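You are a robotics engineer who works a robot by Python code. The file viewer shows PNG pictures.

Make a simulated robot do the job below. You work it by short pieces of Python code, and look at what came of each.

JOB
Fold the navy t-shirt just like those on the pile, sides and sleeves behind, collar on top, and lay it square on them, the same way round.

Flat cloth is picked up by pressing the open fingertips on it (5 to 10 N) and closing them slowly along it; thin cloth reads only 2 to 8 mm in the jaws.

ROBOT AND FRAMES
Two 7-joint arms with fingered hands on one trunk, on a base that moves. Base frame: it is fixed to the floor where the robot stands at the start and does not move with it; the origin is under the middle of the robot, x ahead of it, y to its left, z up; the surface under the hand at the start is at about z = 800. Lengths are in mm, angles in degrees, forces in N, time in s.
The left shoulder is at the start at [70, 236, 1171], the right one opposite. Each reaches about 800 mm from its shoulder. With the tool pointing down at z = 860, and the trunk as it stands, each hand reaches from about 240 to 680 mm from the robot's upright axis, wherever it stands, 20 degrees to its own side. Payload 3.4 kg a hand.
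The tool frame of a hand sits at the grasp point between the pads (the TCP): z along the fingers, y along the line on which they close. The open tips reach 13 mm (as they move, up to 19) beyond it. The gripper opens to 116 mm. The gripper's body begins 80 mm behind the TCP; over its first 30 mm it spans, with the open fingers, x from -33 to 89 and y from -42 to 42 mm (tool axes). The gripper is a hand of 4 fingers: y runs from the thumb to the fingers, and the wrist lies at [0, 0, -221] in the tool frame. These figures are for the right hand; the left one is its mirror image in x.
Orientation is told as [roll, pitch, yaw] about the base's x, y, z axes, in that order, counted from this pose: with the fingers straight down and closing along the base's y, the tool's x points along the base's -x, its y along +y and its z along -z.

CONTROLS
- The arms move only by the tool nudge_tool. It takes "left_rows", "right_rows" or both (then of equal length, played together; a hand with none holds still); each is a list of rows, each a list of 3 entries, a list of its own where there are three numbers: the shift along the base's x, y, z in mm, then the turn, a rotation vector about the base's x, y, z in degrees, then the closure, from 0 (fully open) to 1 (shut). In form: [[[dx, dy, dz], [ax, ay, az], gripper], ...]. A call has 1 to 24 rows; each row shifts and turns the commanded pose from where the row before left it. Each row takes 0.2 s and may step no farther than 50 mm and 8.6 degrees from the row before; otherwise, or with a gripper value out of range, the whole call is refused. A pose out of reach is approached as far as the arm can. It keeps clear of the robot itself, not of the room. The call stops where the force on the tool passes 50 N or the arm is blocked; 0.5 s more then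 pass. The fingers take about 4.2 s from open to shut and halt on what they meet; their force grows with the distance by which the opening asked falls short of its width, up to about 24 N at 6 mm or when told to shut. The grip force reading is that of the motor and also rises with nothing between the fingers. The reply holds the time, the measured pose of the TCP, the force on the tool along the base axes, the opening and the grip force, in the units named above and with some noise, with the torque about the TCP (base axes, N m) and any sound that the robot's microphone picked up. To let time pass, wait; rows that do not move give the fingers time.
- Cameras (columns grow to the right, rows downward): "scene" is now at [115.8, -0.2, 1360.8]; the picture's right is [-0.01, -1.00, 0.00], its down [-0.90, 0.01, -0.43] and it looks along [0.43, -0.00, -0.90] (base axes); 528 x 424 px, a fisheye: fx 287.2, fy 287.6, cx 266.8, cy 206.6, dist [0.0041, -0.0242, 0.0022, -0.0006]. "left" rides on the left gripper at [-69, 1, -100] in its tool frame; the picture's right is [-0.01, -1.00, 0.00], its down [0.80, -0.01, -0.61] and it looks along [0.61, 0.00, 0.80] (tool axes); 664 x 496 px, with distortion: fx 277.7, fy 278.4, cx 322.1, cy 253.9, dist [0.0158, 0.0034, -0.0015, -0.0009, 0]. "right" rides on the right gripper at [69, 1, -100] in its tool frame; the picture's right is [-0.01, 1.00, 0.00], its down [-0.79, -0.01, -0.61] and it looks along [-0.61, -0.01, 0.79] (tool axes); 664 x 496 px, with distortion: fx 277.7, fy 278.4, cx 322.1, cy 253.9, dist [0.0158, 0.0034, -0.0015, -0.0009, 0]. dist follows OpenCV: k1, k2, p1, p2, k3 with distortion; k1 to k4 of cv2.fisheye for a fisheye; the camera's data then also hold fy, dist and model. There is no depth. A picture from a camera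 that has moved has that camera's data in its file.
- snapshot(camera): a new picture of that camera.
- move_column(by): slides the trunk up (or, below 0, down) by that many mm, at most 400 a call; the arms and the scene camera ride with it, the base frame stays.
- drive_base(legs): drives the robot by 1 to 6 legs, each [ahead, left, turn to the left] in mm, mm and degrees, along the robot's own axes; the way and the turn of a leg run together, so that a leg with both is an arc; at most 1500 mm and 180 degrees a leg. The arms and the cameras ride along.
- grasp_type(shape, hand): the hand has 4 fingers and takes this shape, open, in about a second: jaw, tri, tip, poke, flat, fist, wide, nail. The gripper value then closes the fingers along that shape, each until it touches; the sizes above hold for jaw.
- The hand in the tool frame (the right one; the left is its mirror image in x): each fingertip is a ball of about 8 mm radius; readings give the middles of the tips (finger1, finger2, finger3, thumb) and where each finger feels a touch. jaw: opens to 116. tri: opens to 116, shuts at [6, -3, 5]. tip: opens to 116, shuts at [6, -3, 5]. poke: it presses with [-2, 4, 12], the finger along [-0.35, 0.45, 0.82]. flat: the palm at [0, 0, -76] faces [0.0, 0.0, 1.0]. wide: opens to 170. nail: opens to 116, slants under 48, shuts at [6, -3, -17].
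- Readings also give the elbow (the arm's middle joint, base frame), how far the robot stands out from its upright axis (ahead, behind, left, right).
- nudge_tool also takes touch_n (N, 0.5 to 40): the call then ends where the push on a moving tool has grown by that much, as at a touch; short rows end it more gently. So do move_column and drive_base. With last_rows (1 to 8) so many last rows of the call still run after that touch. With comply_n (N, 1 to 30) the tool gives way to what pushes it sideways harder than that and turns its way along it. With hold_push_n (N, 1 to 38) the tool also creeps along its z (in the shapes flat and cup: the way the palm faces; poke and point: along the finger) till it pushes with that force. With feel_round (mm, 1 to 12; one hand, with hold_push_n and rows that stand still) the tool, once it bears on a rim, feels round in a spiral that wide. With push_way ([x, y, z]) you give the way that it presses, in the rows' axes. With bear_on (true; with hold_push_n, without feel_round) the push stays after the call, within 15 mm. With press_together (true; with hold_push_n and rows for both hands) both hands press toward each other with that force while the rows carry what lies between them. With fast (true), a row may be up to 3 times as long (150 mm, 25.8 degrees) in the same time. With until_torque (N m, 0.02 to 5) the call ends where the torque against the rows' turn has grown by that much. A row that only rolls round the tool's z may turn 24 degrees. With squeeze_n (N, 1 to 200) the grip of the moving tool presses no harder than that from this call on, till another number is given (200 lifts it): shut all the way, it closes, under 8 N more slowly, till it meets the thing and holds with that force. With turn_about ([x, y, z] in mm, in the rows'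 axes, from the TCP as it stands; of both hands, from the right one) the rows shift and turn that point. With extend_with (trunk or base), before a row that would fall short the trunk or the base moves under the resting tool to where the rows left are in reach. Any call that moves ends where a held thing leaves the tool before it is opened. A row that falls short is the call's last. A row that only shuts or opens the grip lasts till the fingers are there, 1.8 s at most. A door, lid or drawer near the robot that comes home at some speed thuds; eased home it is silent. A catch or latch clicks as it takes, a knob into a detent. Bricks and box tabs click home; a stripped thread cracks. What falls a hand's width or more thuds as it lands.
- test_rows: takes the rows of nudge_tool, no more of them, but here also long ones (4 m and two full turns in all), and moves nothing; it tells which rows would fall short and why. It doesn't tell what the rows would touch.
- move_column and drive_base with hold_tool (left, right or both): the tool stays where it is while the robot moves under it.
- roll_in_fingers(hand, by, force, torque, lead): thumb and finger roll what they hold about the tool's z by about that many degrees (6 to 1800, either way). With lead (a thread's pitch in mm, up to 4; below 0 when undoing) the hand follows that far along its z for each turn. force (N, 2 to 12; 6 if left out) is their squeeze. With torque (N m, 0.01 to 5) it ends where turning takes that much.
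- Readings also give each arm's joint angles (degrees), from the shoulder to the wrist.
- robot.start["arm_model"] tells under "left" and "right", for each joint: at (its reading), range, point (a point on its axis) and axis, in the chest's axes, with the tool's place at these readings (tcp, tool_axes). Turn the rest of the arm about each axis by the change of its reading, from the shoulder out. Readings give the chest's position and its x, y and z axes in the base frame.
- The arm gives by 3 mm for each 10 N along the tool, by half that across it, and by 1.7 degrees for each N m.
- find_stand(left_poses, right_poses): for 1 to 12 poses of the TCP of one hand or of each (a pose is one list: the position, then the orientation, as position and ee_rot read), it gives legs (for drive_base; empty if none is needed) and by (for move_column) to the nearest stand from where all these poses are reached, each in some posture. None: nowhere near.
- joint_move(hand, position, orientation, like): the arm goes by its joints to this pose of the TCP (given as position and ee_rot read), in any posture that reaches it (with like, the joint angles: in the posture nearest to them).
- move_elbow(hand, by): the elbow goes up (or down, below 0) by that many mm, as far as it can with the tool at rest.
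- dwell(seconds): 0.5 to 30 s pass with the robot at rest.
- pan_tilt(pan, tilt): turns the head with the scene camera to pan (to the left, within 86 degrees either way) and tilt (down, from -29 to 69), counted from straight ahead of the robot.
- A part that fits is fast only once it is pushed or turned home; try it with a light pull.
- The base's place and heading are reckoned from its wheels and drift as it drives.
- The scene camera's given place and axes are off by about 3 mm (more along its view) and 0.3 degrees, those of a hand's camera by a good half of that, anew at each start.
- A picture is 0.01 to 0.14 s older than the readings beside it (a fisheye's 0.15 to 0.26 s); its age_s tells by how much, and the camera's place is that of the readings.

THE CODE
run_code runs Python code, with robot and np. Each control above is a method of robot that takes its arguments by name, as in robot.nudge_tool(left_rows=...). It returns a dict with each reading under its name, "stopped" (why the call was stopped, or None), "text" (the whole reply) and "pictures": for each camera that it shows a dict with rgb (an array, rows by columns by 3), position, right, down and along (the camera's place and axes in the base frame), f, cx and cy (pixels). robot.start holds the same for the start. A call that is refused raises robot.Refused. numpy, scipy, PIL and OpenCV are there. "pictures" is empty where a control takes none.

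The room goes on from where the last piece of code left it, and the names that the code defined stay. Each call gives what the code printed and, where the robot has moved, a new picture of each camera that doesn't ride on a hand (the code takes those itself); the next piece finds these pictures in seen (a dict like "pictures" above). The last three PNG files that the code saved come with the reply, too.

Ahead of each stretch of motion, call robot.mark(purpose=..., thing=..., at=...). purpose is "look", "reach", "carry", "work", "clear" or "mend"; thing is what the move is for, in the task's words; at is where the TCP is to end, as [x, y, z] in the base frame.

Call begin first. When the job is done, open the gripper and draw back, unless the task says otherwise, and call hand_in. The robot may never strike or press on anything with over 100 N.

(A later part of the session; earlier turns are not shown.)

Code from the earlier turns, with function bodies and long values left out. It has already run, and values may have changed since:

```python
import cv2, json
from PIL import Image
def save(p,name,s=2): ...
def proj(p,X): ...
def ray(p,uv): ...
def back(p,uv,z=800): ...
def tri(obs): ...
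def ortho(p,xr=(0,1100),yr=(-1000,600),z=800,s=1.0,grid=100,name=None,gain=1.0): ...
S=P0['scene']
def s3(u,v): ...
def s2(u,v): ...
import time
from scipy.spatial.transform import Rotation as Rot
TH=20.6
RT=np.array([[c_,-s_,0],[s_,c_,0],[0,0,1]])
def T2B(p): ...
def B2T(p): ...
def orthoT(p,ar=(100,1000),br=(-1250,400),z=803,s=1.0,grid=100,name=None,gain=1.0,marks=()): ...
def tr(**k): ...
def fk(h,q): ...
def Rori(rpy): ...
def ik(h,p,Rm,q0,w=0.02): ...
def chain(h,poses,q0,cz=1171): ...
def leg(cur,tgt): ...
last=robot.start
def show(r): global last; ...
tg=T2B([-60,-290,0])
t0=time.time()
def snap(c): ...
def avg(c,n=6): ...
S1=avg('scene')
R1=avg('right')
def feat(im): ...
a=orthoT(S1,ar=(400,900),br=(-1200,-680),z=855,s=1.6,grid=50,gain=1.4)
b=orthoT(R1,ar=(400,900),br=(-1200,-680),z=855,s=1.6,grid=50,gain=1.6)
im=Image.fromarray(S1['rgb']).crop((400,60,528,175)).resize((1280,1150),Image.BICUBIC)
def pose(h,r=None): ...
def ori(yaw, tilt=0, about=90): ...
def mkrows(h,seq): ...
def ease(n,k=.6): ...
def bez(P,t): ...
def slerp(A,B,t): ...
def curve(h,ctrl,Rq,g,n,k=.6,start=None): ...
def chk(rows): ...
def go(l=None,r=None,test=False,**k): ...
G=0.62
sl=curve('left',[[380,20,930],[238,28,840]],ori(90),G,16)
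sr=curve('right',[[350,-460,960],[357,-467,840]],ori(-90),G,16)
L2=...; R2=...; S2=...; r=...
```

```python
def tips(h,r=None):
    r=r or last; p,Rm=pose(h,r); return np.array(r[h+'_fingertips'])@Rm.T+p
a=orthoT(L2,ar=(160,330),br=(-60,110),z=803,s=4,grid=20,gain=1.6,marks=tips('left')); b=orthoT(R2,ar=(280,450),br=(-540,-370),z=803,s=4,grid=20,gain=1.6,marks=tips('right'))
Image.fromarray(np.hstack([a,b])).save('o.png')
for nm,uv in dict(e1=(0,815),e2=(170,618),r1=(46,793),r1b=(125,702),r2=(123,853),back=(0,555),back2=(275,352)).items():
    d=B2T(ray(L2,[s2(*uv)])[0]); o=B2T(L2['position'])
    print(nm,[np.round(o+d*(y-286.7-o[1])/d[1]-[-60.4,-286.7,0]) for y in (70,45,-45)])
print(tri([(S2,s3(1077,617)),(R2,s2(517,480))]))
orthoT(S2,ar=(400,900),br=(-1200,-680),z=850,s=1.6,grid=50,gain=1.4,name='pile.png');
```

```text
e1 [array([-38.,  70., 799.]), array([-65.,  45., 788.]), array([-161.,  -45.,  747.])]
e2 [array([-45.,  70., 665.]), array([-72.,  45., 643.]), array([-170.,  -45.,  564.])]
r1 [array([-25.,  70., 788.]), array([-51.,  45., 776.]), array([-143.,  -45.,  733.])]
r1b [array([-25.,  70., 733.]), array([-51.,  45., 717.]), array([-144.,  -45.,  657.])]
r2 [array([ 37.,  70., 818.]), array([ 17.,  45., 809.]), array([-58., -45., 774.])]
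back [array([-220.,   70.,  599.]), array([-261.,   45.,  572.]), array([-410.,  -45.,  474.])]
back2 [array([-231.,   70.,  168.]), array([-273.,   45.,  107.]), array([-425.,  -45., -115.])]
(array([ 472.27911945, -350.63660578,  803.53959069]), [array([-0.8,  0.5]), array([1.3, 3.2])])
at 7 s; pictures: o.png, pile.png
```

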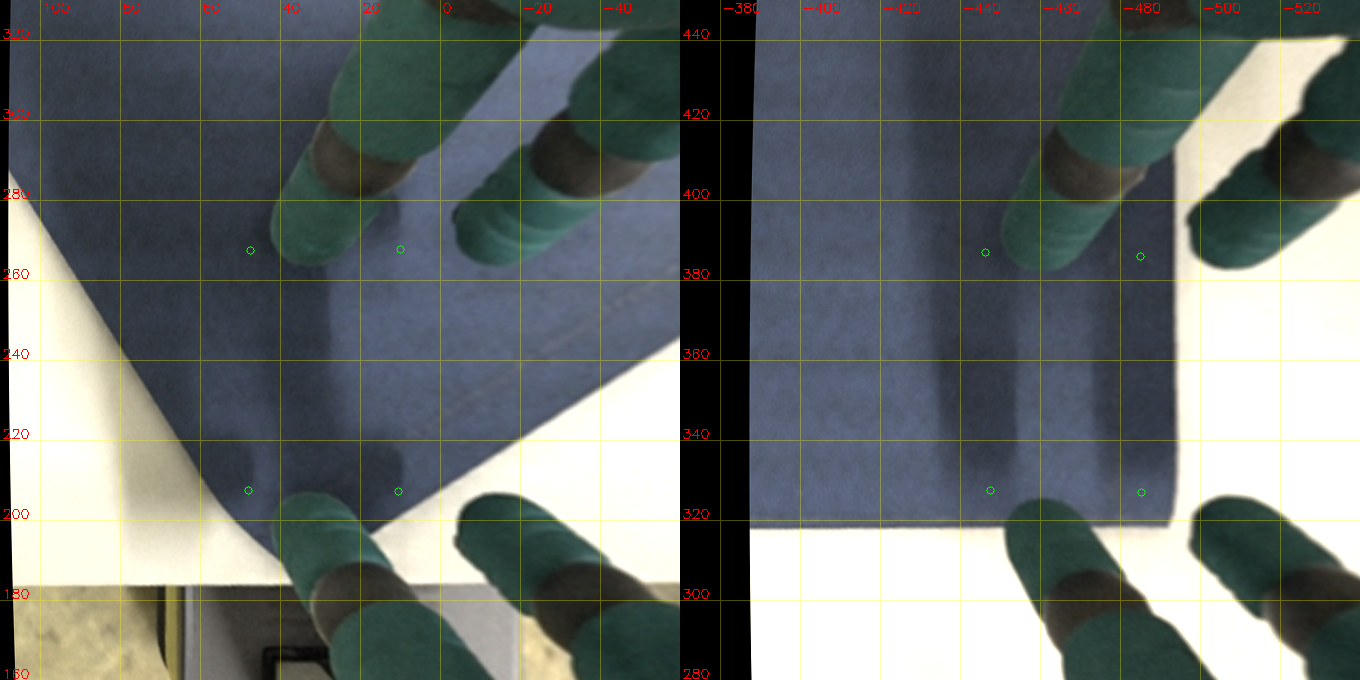

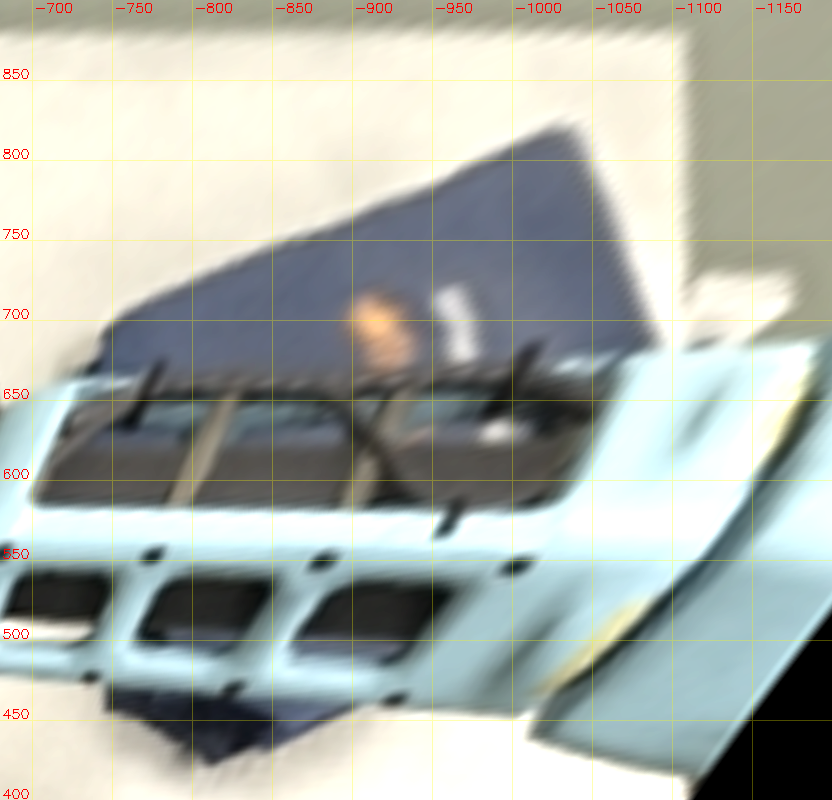

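```python
Z=[0,0,0]
r=go(curve('left',[[239,29,821]],ori(90),G,3),curve('right',[[356,-465,821]],ori(-90),G,3))
rows=[[Z,Z,G]]*5
r=robot.nudge_tool(left_rows=rows,right_rows=rows,hold_push_n=7); show(r); print(r['text'])
```

```text
stopped None t 8.3
left T [239.   29.2 821. ] rot [-0.2, 0.0, 110.6] F [0.1, 0.3, 0.1] open 44.5 ff 0.1 q [66.0, 90.7, -95.8, 135.6, -112.3, 69.2, 49.3] elbT [  33.  224. 1160.]
right T [ 355.  -465.3  821.7] rot [0.2, -0.2, -69.7] F [0.0, 0.0, 0.6] open 43.5 ff 0.1 q [92.7, 46.6, -116.8, 111.3, 81.9, -66.3, 66.0] elbT [ 212. -705. 1170.]
baseT [ -60.4 -286.7] -0.4 chest z 1172.7 out [480.0, 260.0, 580.0, 490.0]
stopped None t 9.9
left T [238.6  28.9 815.4] rot [-0.3, 0.1, 110.5] F [0.0, 1.3, 8.1] open 44.8 ff 0.1 q [65.3, 90.1, -96.2, 134.7, -113.0, 68.3, 49.4] elbT [  36.  224. 1158.]
right T [ 355.5 -465.2  814.7] rot [0.5, -0.3, -69.8] F [0.6, -1.1, 9.3] open 44.2 ff 0.0 q [91.6, 46.0, -117.0, 110.3, 81.0, -65.5, 66.1] elbT [ 213. -703. 1166.]
baseT [ -60.4 -286.7] -0.4 chest z 1172.9 out [480.0, 260.0, 580.0, 490.0]
clock: 9.9
left_position: [213.2, 111.0, 815.4]
left_ee_rot: [-0.3, 0.1, 110.5]
left_force: [0.0, 1.3, 8.1]
left_mean force: [0.0, 0.45, 3.17]
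left_wrist_torque: [-0.15, 0.06, 0.02]
left_opening: 44.8
left_finger_force: 0.1
left_shape: jaw
left_fingertips: [[-19.1, 29.6, 3.6], [18.4, 29.0, 3.8], [18.8, -30.5, 4.9], [-18.6, -30.4, 4.1]]
left_joint angles: [65.3, 90.1, -96.2, 134.7, -113.0, 68.3, 49.4]
left_elbow: [-45.0, 222.0, 1158.0]
right_position: [496.5, -310.4, 814.7]
right_ee_rot: [0.5, -0.3, -69.8]
right_force: [0.6, -1.1, 9.3]
right_mean force: [0.26, 0.16, 3.53]
right_wrist_torque: [0.03, -0.01, 0.0]
right_opening: 44.2
right_finger_force: 0.0
right_shape: jaw
right_fingertips: [[19.6, 30.3, 4.8], [-19.5, 29.4, 3.6], [-18.7, -28.7, 3.3], [18.3, -29.6, 3.8]]
right_joint angles: [91.6, 46.0, -117.0, 110.3, 81.0, -65.5, 66.1]
right_elbow: [447.0, -583.0, 1166.0]
left joints allow a turn about the tool's z of: [220.0, -120.0]
right joints allow a turn about the tool's z of: [110.0, -230.0]
trunk travel left (down, up): [-678.0, 262.0]
robot x, y, heading: [44.3, -289.6, 20.2]
stands out: [480.0, 260.0, 580.0, 490.0]
chest position: [42.7, -288.7, 1172.9]
chest axes: [[0.9386, 0.3451, -0.0006], [-0.3451, 0.9386, -0.0003], [0.0005, 0.0005, 1.0]]
head pan, tilt: [-0.5, 64.3]
at 10 s; pictures: scene
```

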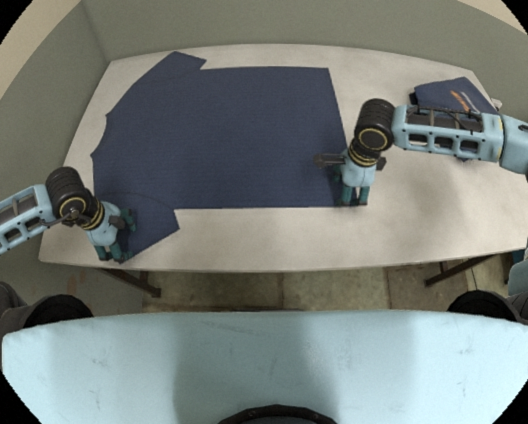

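```python
def pinchrows(g0,shift,n=10,extra=3):
    d=[float(v) for v in T2B(np.array(shift,float))/n]
    return [[d,Z,float(g0+(1-g0)*(i+1)/n)] for i in range(n)]+[[Z,Z,1.0]]*extra
robot.mark(purpose='work',thing='pinch the near side of the t-shirt',at=list(T2B([256,29,815])))
r=robot.nudge_tool(left_rows=pinchrows(G,[17,0,0]),right_rows=pinchrows(G,[17,0,0]),hold_push_n=7); show(r); print(r['left_fingertips'],r['right_fingertips'])
print([l for l in r['text'].split('\n') if 'touch' in l or 'feel' in l])
def hands(gain=.7):
    a=snap('left');b=snap('right')
    im=np.hstack([a['rgb'],b['rgb']]); im=(255*(im/255)**gain).astype(np.uint8)
    Image.fromarray(im).resize((1992,744),Image.LANCZOS).save('hands.png'); return a,b
hands();
```

```text
stopped None t 12.7
left T [255.1  28.6 813.1] rot [-0.3, 0.1, 110.5] F [-1.7, -0.8, 6.8] open 14.1 ff 23.2 q [65.6, 87.0, -95.2, 131.3, -111.6, 68.8, 48.7] elbT [  49.  221. 1153.]
right T [ 371.9 -465.4  812.1] rot [0.3, -0.3, -69.7] F [-1.6, -1.2, 5.7] open 15.0 ff 24.1 q [90.7, 44.1, -115.9, 105.8, 82.7, -65.5, 63.2] elbT [ 219. -696. 1163.]
baseT [ -60.4 -286.7] -0.4 chest z 1172.8 out [490.0, 260.0, 570.0, 480.0]
[[-19.2, 5.1, 0.7], [19.2, 8.6, 1.8], [19.3, -7.7, 1.9], [-19.3, -9.7, 1.3]] [[19.6, 6.9, 1.5], [-19.9, 8.5, 0.7], [-19.6, -8.4, 2.2], [17.5, -9.9, 1.9]]
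[]
at 13 s; pictures: scene, hands.png
```

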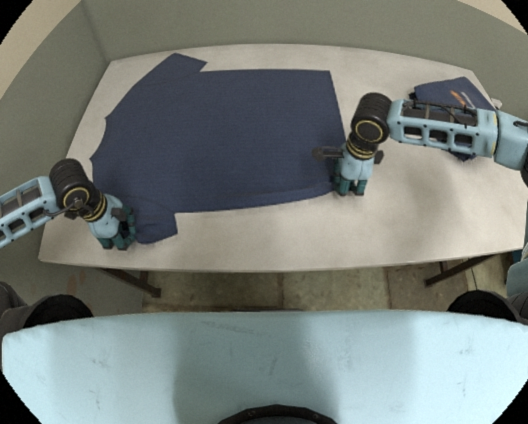

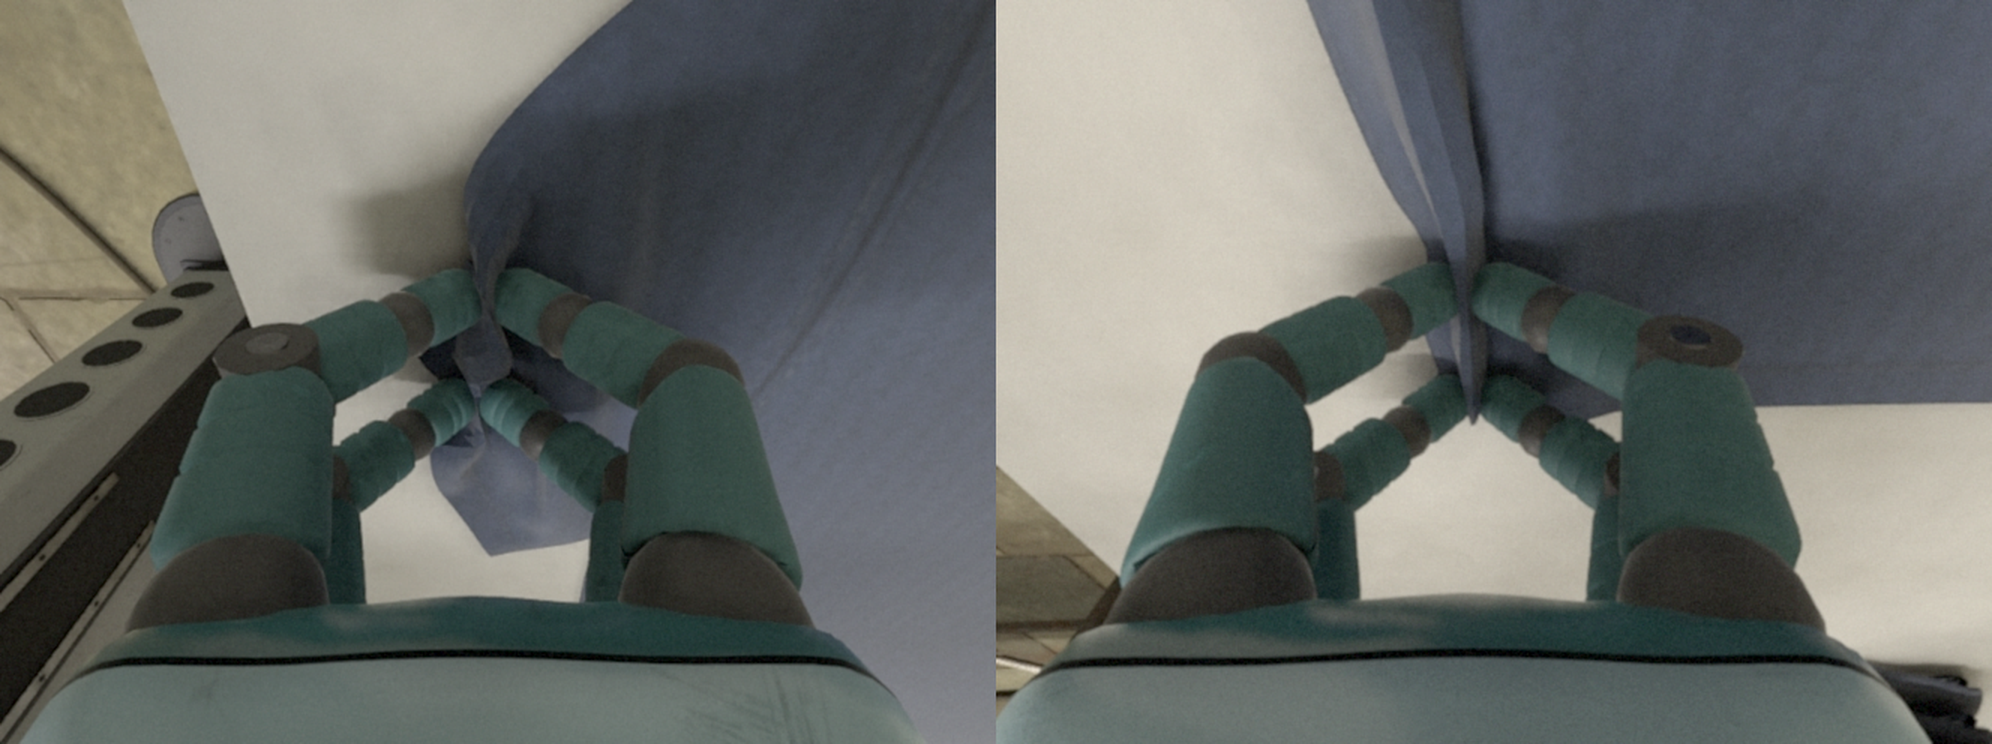

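```python
S3=avg('scene')
orthoT(S3,ar=(150,980),br=(-600,300),s=1.5,grid=50,name='o.png',gain=1.4);
```

```text
at 13 s; pictures: o.png
```

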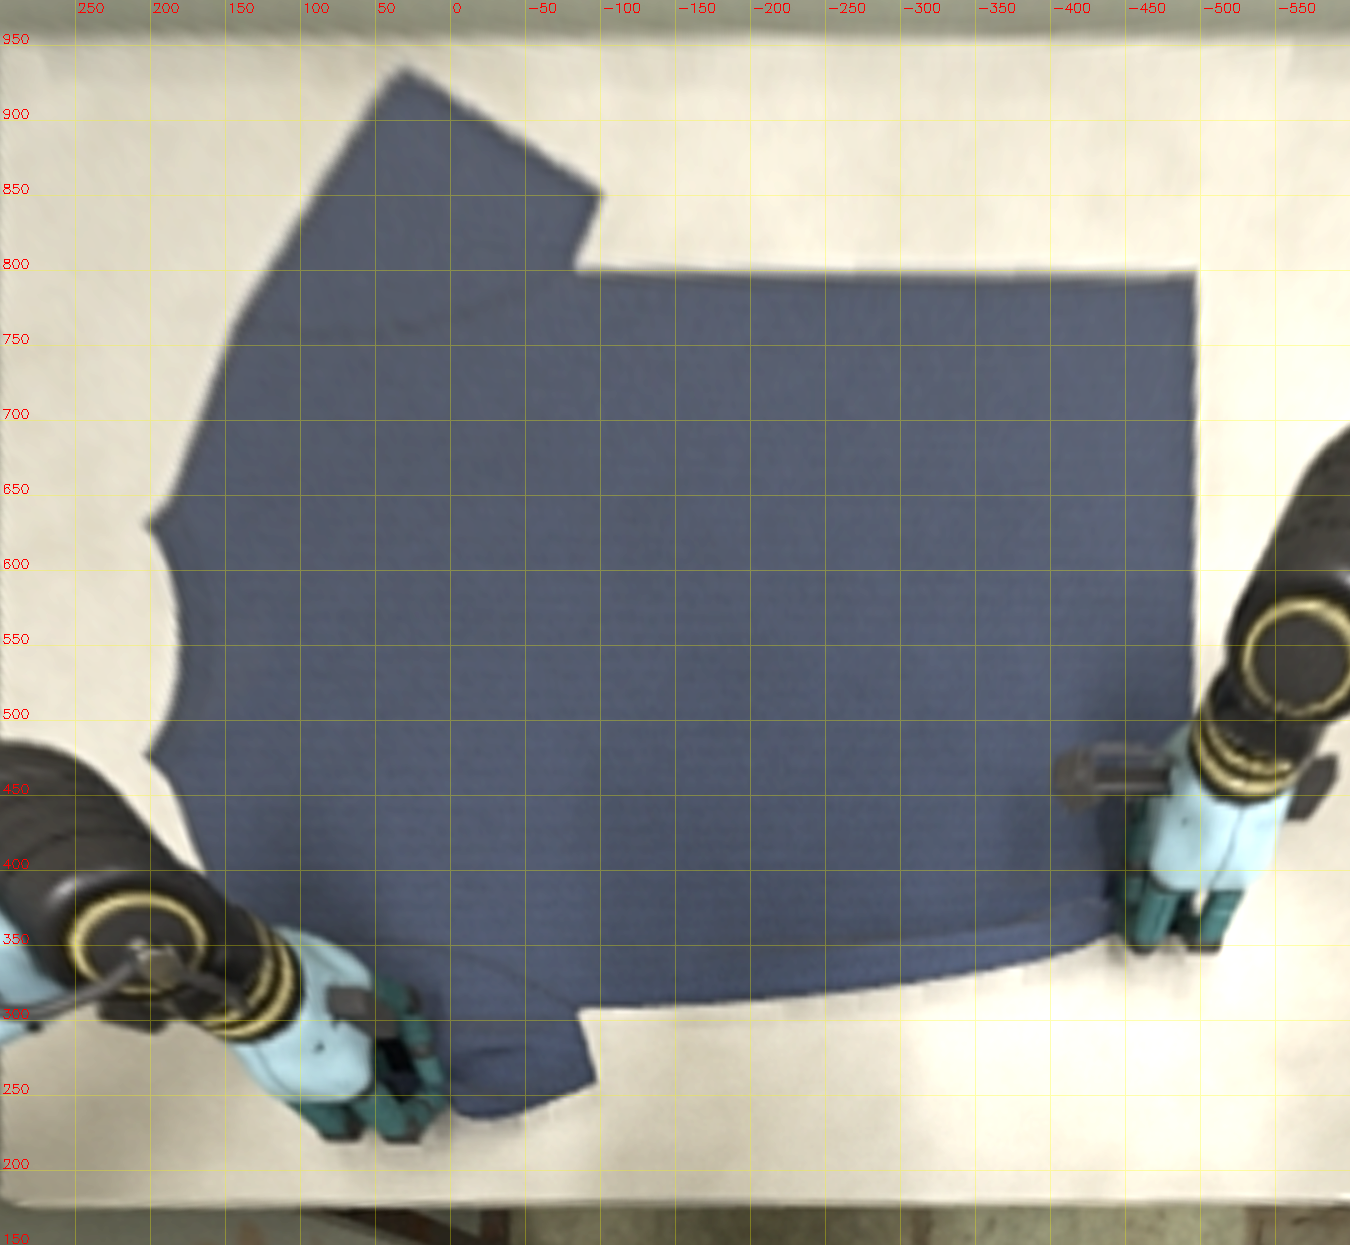

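```python
AF=419
def arc(af,r0,b,f0,f1,n,Rq0,Rq1,g=1,z0=815,sg=1,k=.5):
    return [(np.array([af-sg*r0*np.cos(np.radians(f0+(f1-f0)*t)),b,z0+r0*np.sin(np.radians(f0+(f1-f0)*t))]),slerp(Rq0,Rq1,t),g) for t in ease(n,k)]
sl=arc(AF,160,28.6,0,65,10,ori(90),ori(90)); sr=arc(AF,46,-465.5,0,80,10,ori(-90),ori(-90))
if go(sl,sr,test=True):
    robot.mark(purpose='work',thing='fold the near side and sleeve of the t-shirt over',at=list(T2B([576,29,825])))
    r=go(sl,sr); hands()
    S4=avg('scene',3); save(S4,'scene.png',3)
```

```text
{'left_rows': (np.float64(22.5), np.float64(0.3)), 'right_rows': (np.float64(8.0), np.float64(0.5))}
every row is in reach
stopped None t 15.3
left T [352.   28.8 957.8] rot [0.2, 0.1, 110.6] F [-0.3, -0.1, -0.6] open 13.4 ff 23.9 q [79.7, 76.0, -77.3, 117.4, -90.9, 93.6, 41.6] elbT [ 104.  208. 1162.]
right T [ 411.4 -465.6  857.6] rot [-0.3, 0.2, -69.2] F [-0.8, 0.2, -0.4] open 14.7 ff 24.1 q [93.7, 42.6, -110.9, 99.3, 90.0, -71.4, 55.6] elbT [ 224. -689. 1177.]
baseT [ -60.4 -286.7] -0.4 chest z 1172.7 out [530.0, 260.0, 560.0, 470.0]
at 15 s; pictures: scene, hands.png, scene.png
```

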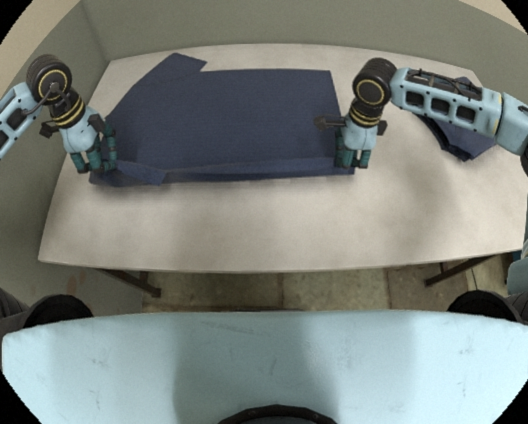

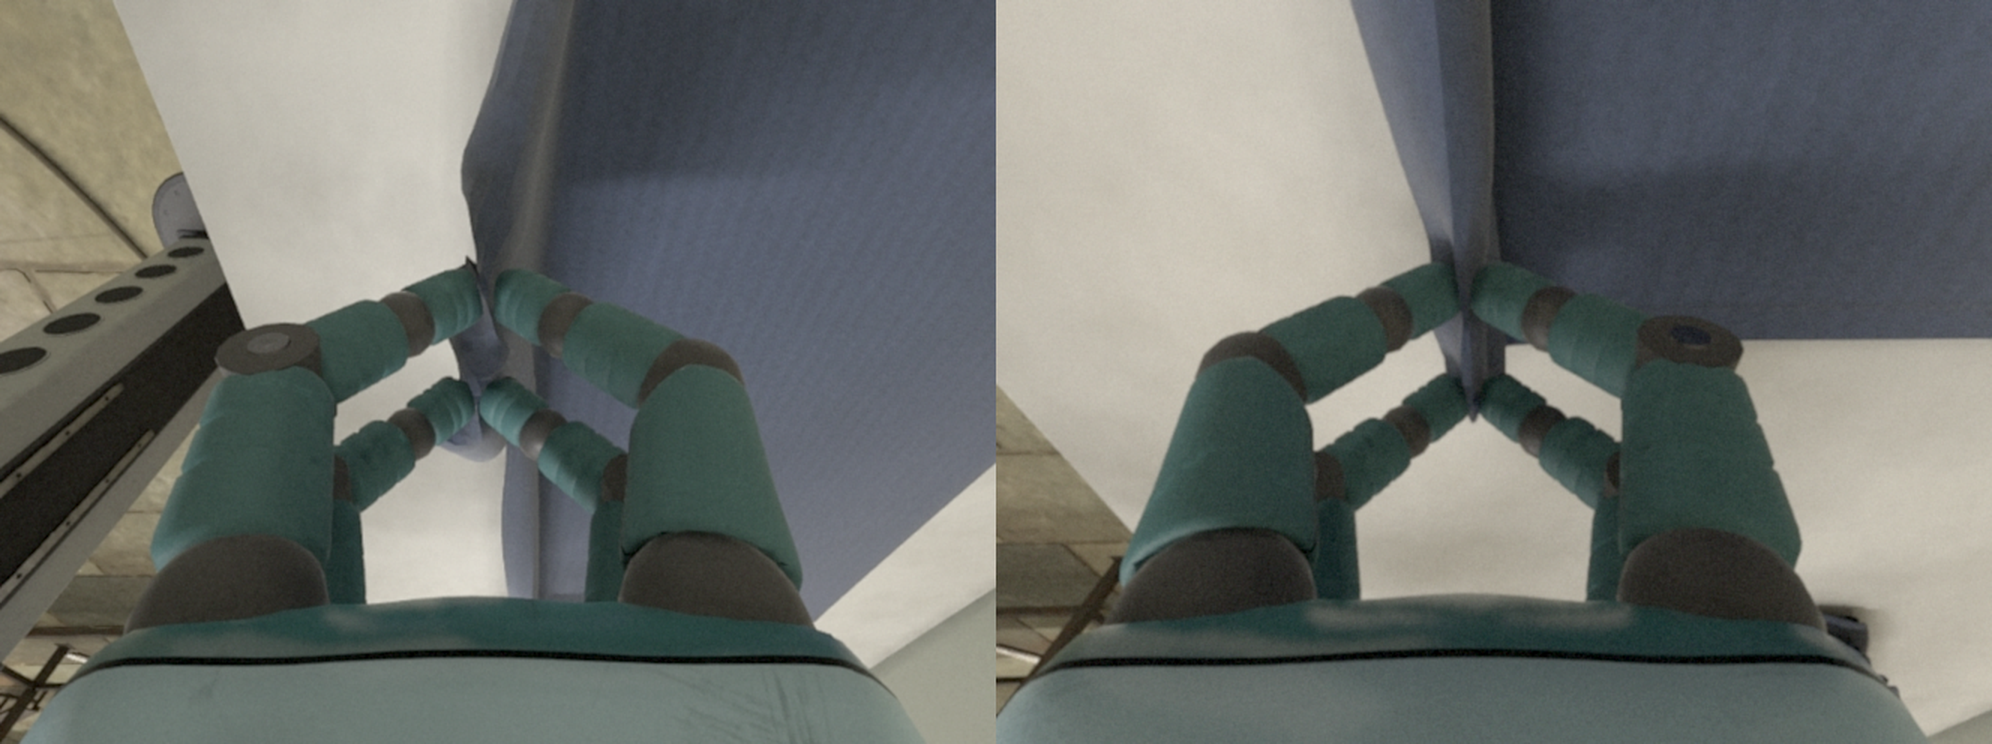

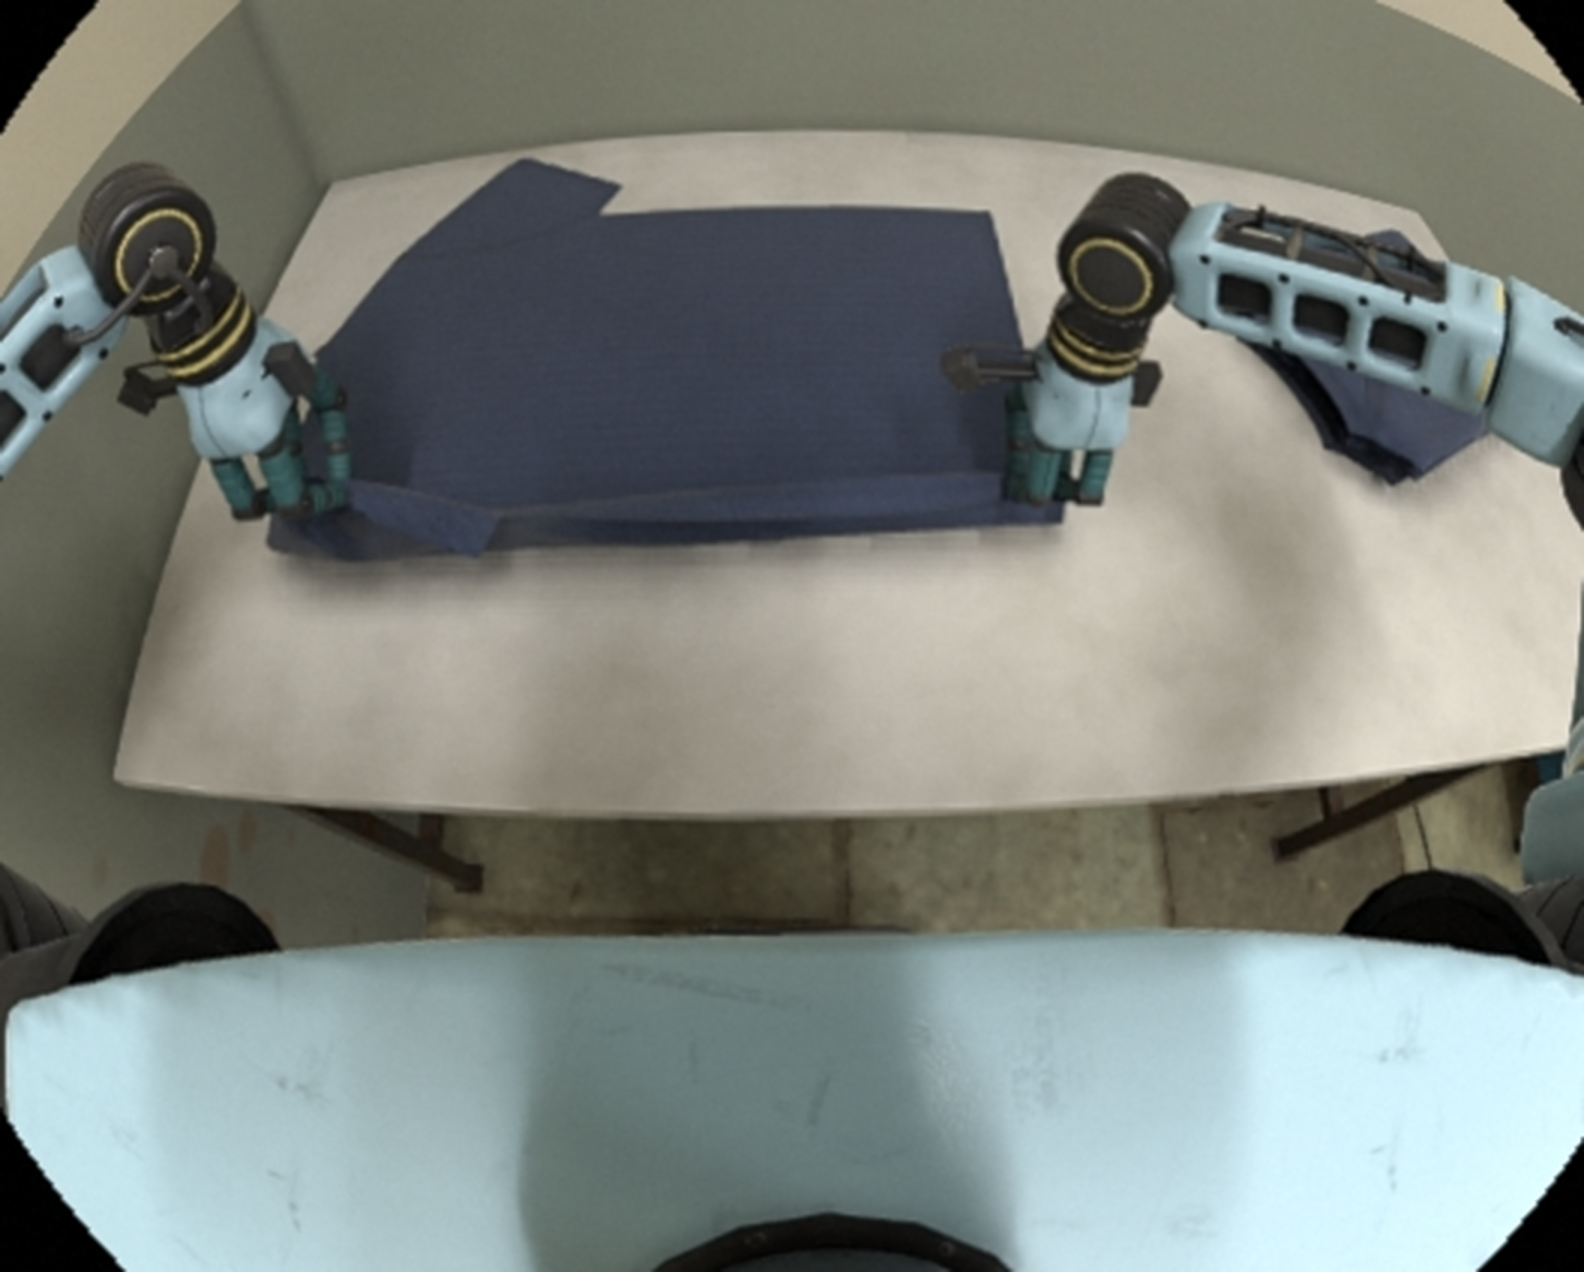

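```python
r=robot.drive_base(legs=[[135,0,0]],hold_tool='right'); show(r)
hands(); S5=avg('scene',3); save(S5,'scene.png',3); orthoT(S5,ar=(150,980),br=(-600,300),s=1.5,grid=50,name='o.png',gain=1.4);
```

```text
stopped None t 19.4
left T [486.8  29.1 957.4] rot [0.2, 0.1, 110.7] F [-0.2, -0.4, -0.4] open 13.4 ff 23.5 q [82.0, 76.0, -79.2, 117.4, -90.2, 93.6, 41.6] elbT [ 240.  208. 1161.]
right T [ 412.4 -464.2  857.5] rot [-0.2, 0.2, -69.2] F [0.6, 0.0, -0.2] open 14.7 ff 23.7 q [97.7, 56.4, -117.0, 131.8, 79.4, -71.7, 75.5] elbT [ 313. -737. 1179.]
baseT [  71.9 -288. ] -0.3 chest z 1168.7 out [470.0, 260.0, 560.0, 520.0]
at 19 s; pictures: scene, hands.png, scene.png, o.png
```

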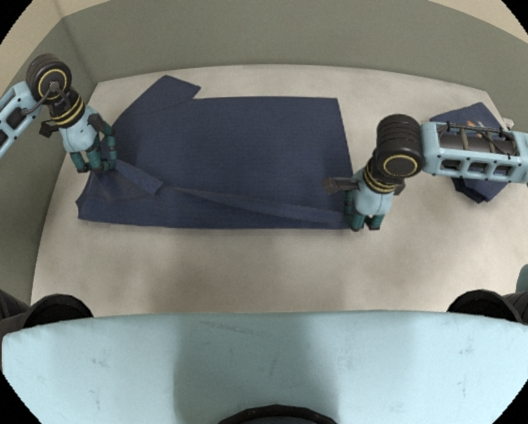

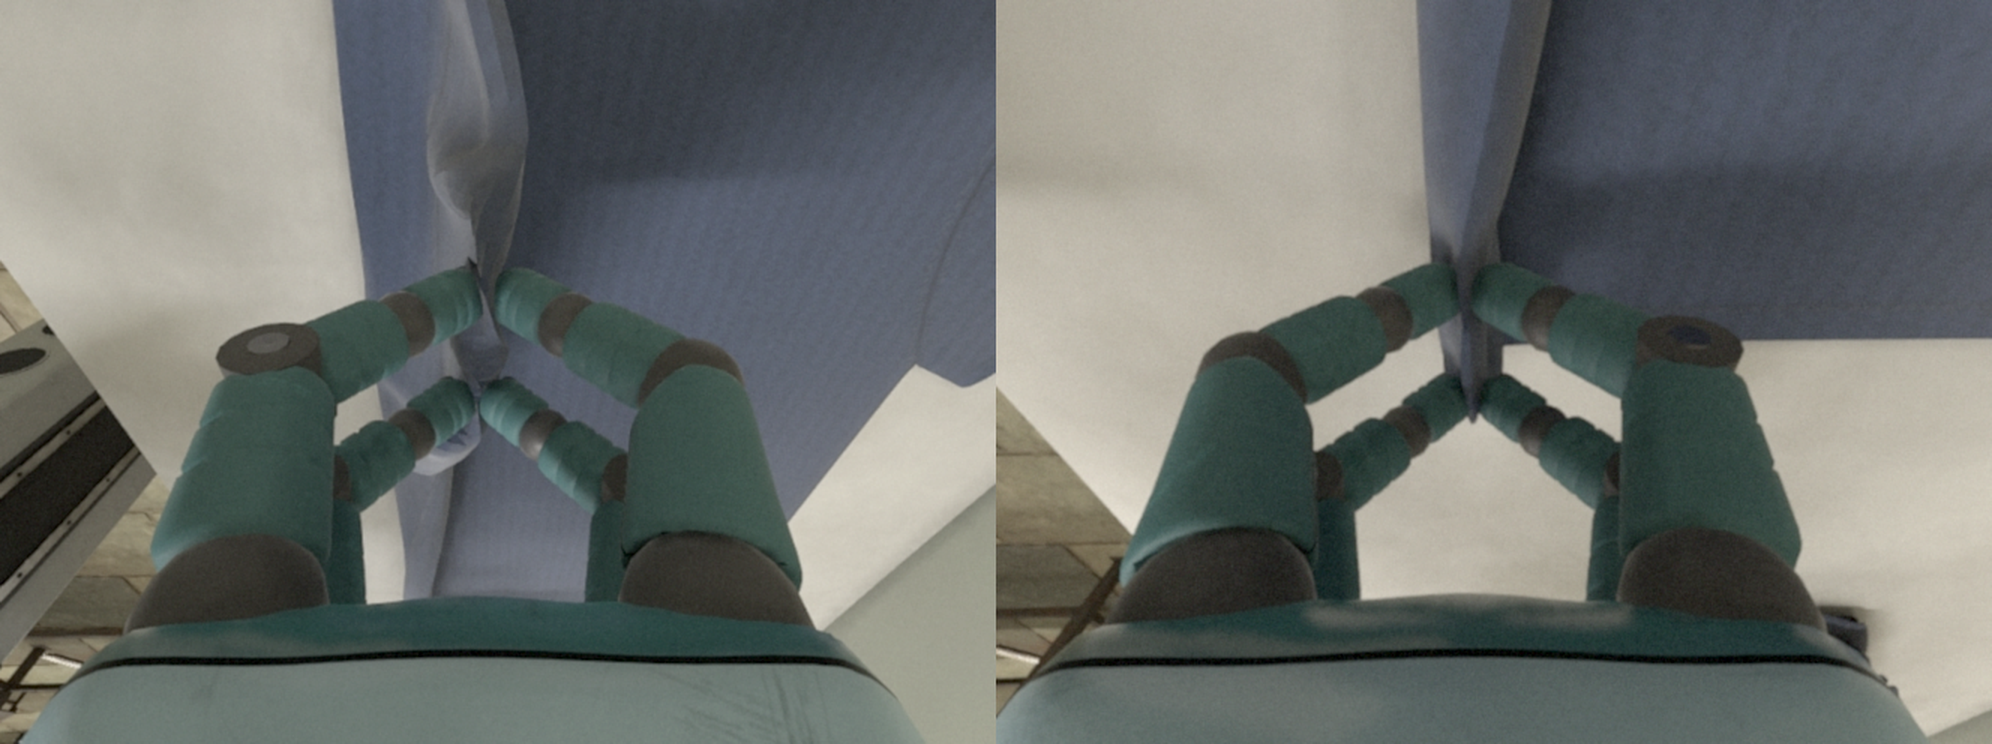

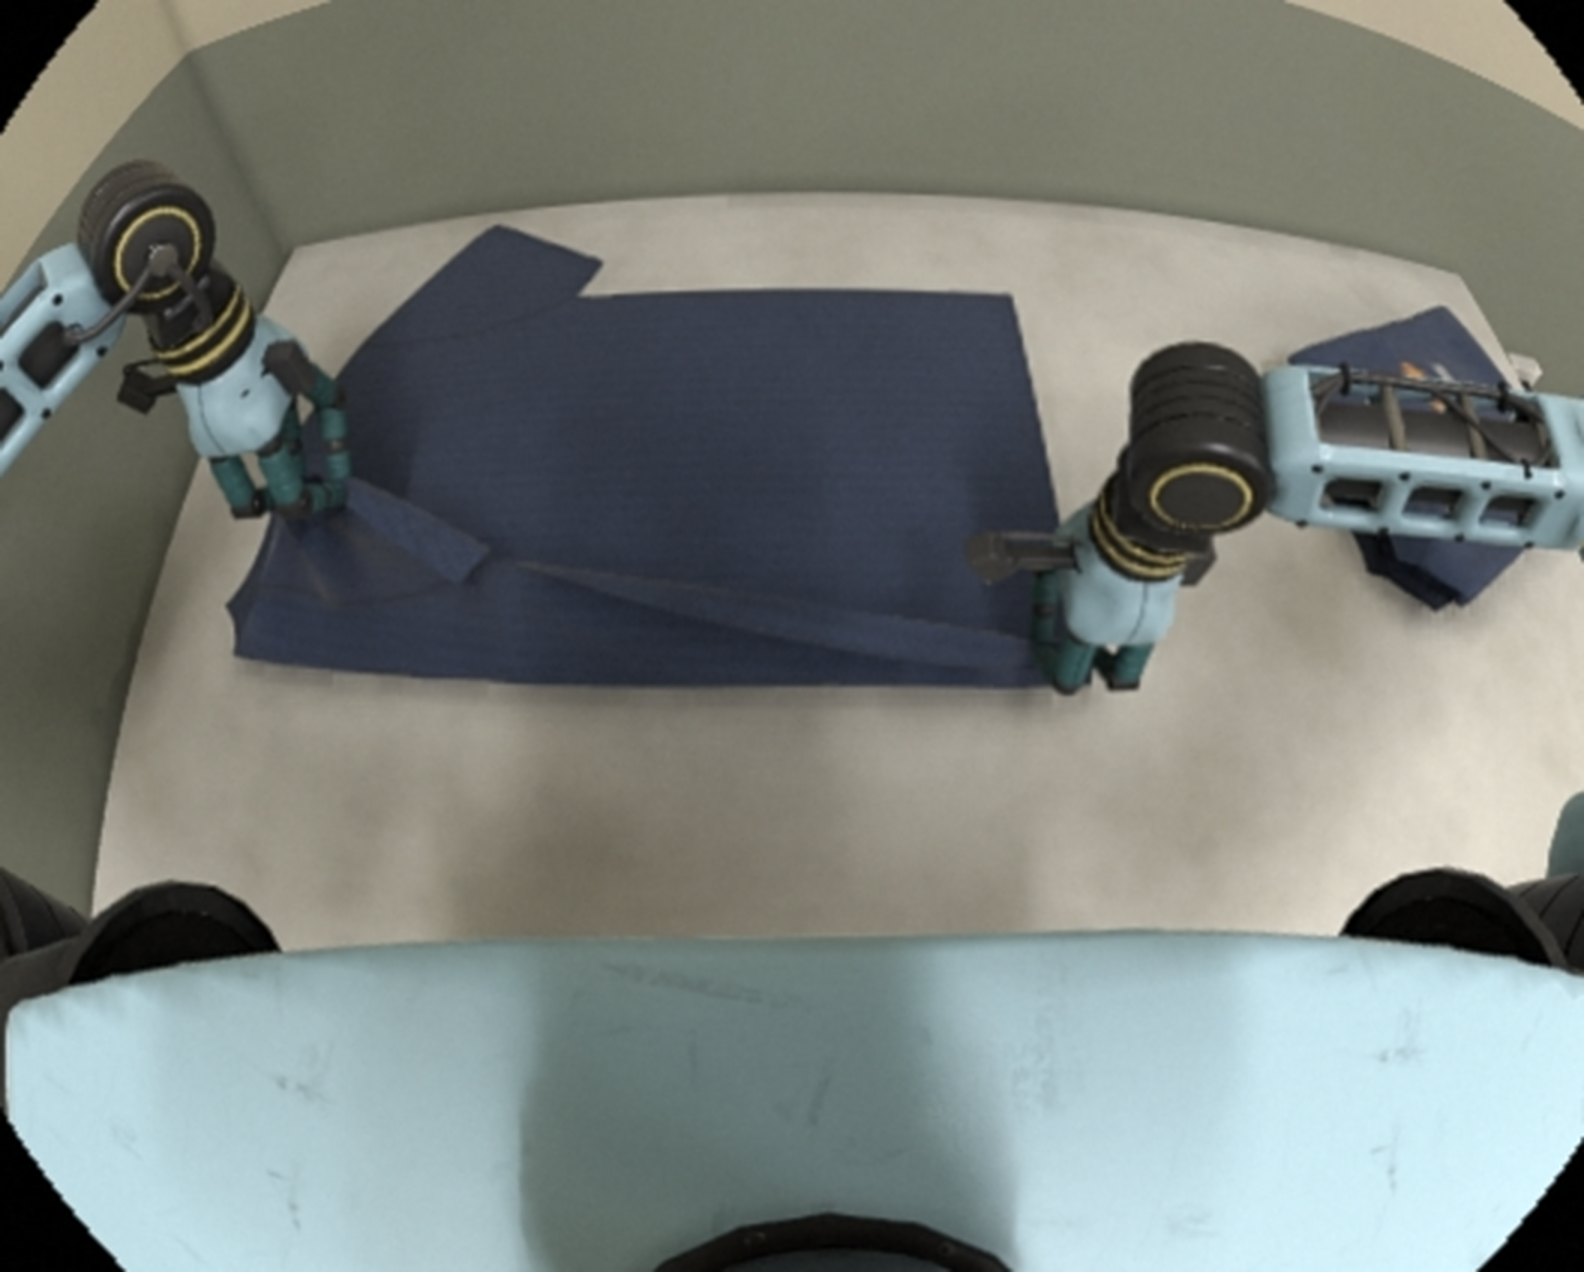

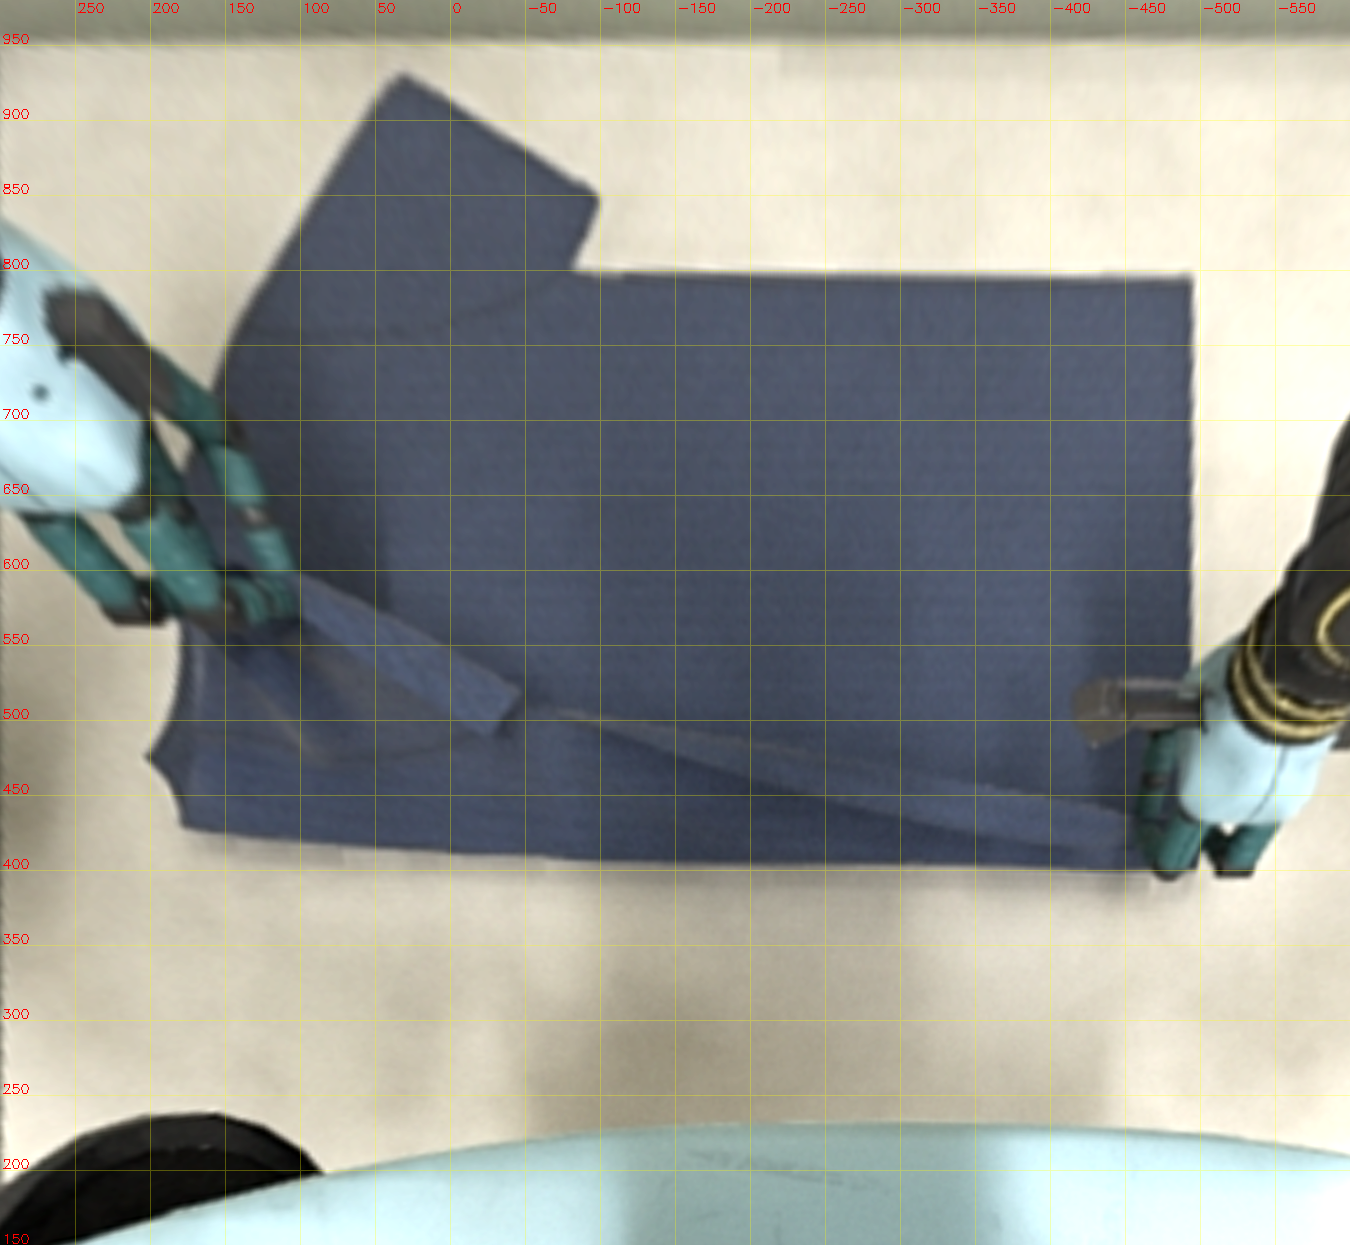

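```python
sl=curve('left',[[555,28.6,920],[578,28.6,830]],ori(90,30),1,10); sr=curve('right',[[448,-465.5,855],[460,-465.5,828]],ori(-90,45),1,10)
if go(sl,sr,test=True):
    r=go(sl,sr); hands()
    S6=avg('scene',3); save(S6,'scene.png',3); orthoT(S6,ar=(300,980),br=(-600,300),z=806,s=1.5,grid=50,name='o.png',gain=1.4);
```

```text
{'left_rows': (np.float64(20.5), np.float64(3.8)), 'right_rows': (np.float64(7.3), np.float64(5.8))}
every row is in reach
stopped None t 22.7
left T [577.5  28.3 829.6] rot [29.9, -0.2, 110.7] F [1.4, -0.4, -0.2] open 13.1 ff 24.7 q [74.3, 28.1, -87.9, 37.9, -89.2, 105.1, 10.5] elbT [ 390.   52. 1100.]
right T [ 459.8 -465.5  827.7] rot [-44.7, 0.1, -69.4] F [-0.9, 0.1, 1.4] open 14.1 ff 23.9 q [82.0, 27.6, -112.2, 69.3, 120.9, -98.3, 37.2] elbT [ 391. -627. 1122.]
baseT [  71.9 -288. ] -0.3 chest z 1168.2 out [670.0, 260.0, 410.0, 410.0]
at 23 s; pictures: scene, hands.png, scene.png, o.png
```

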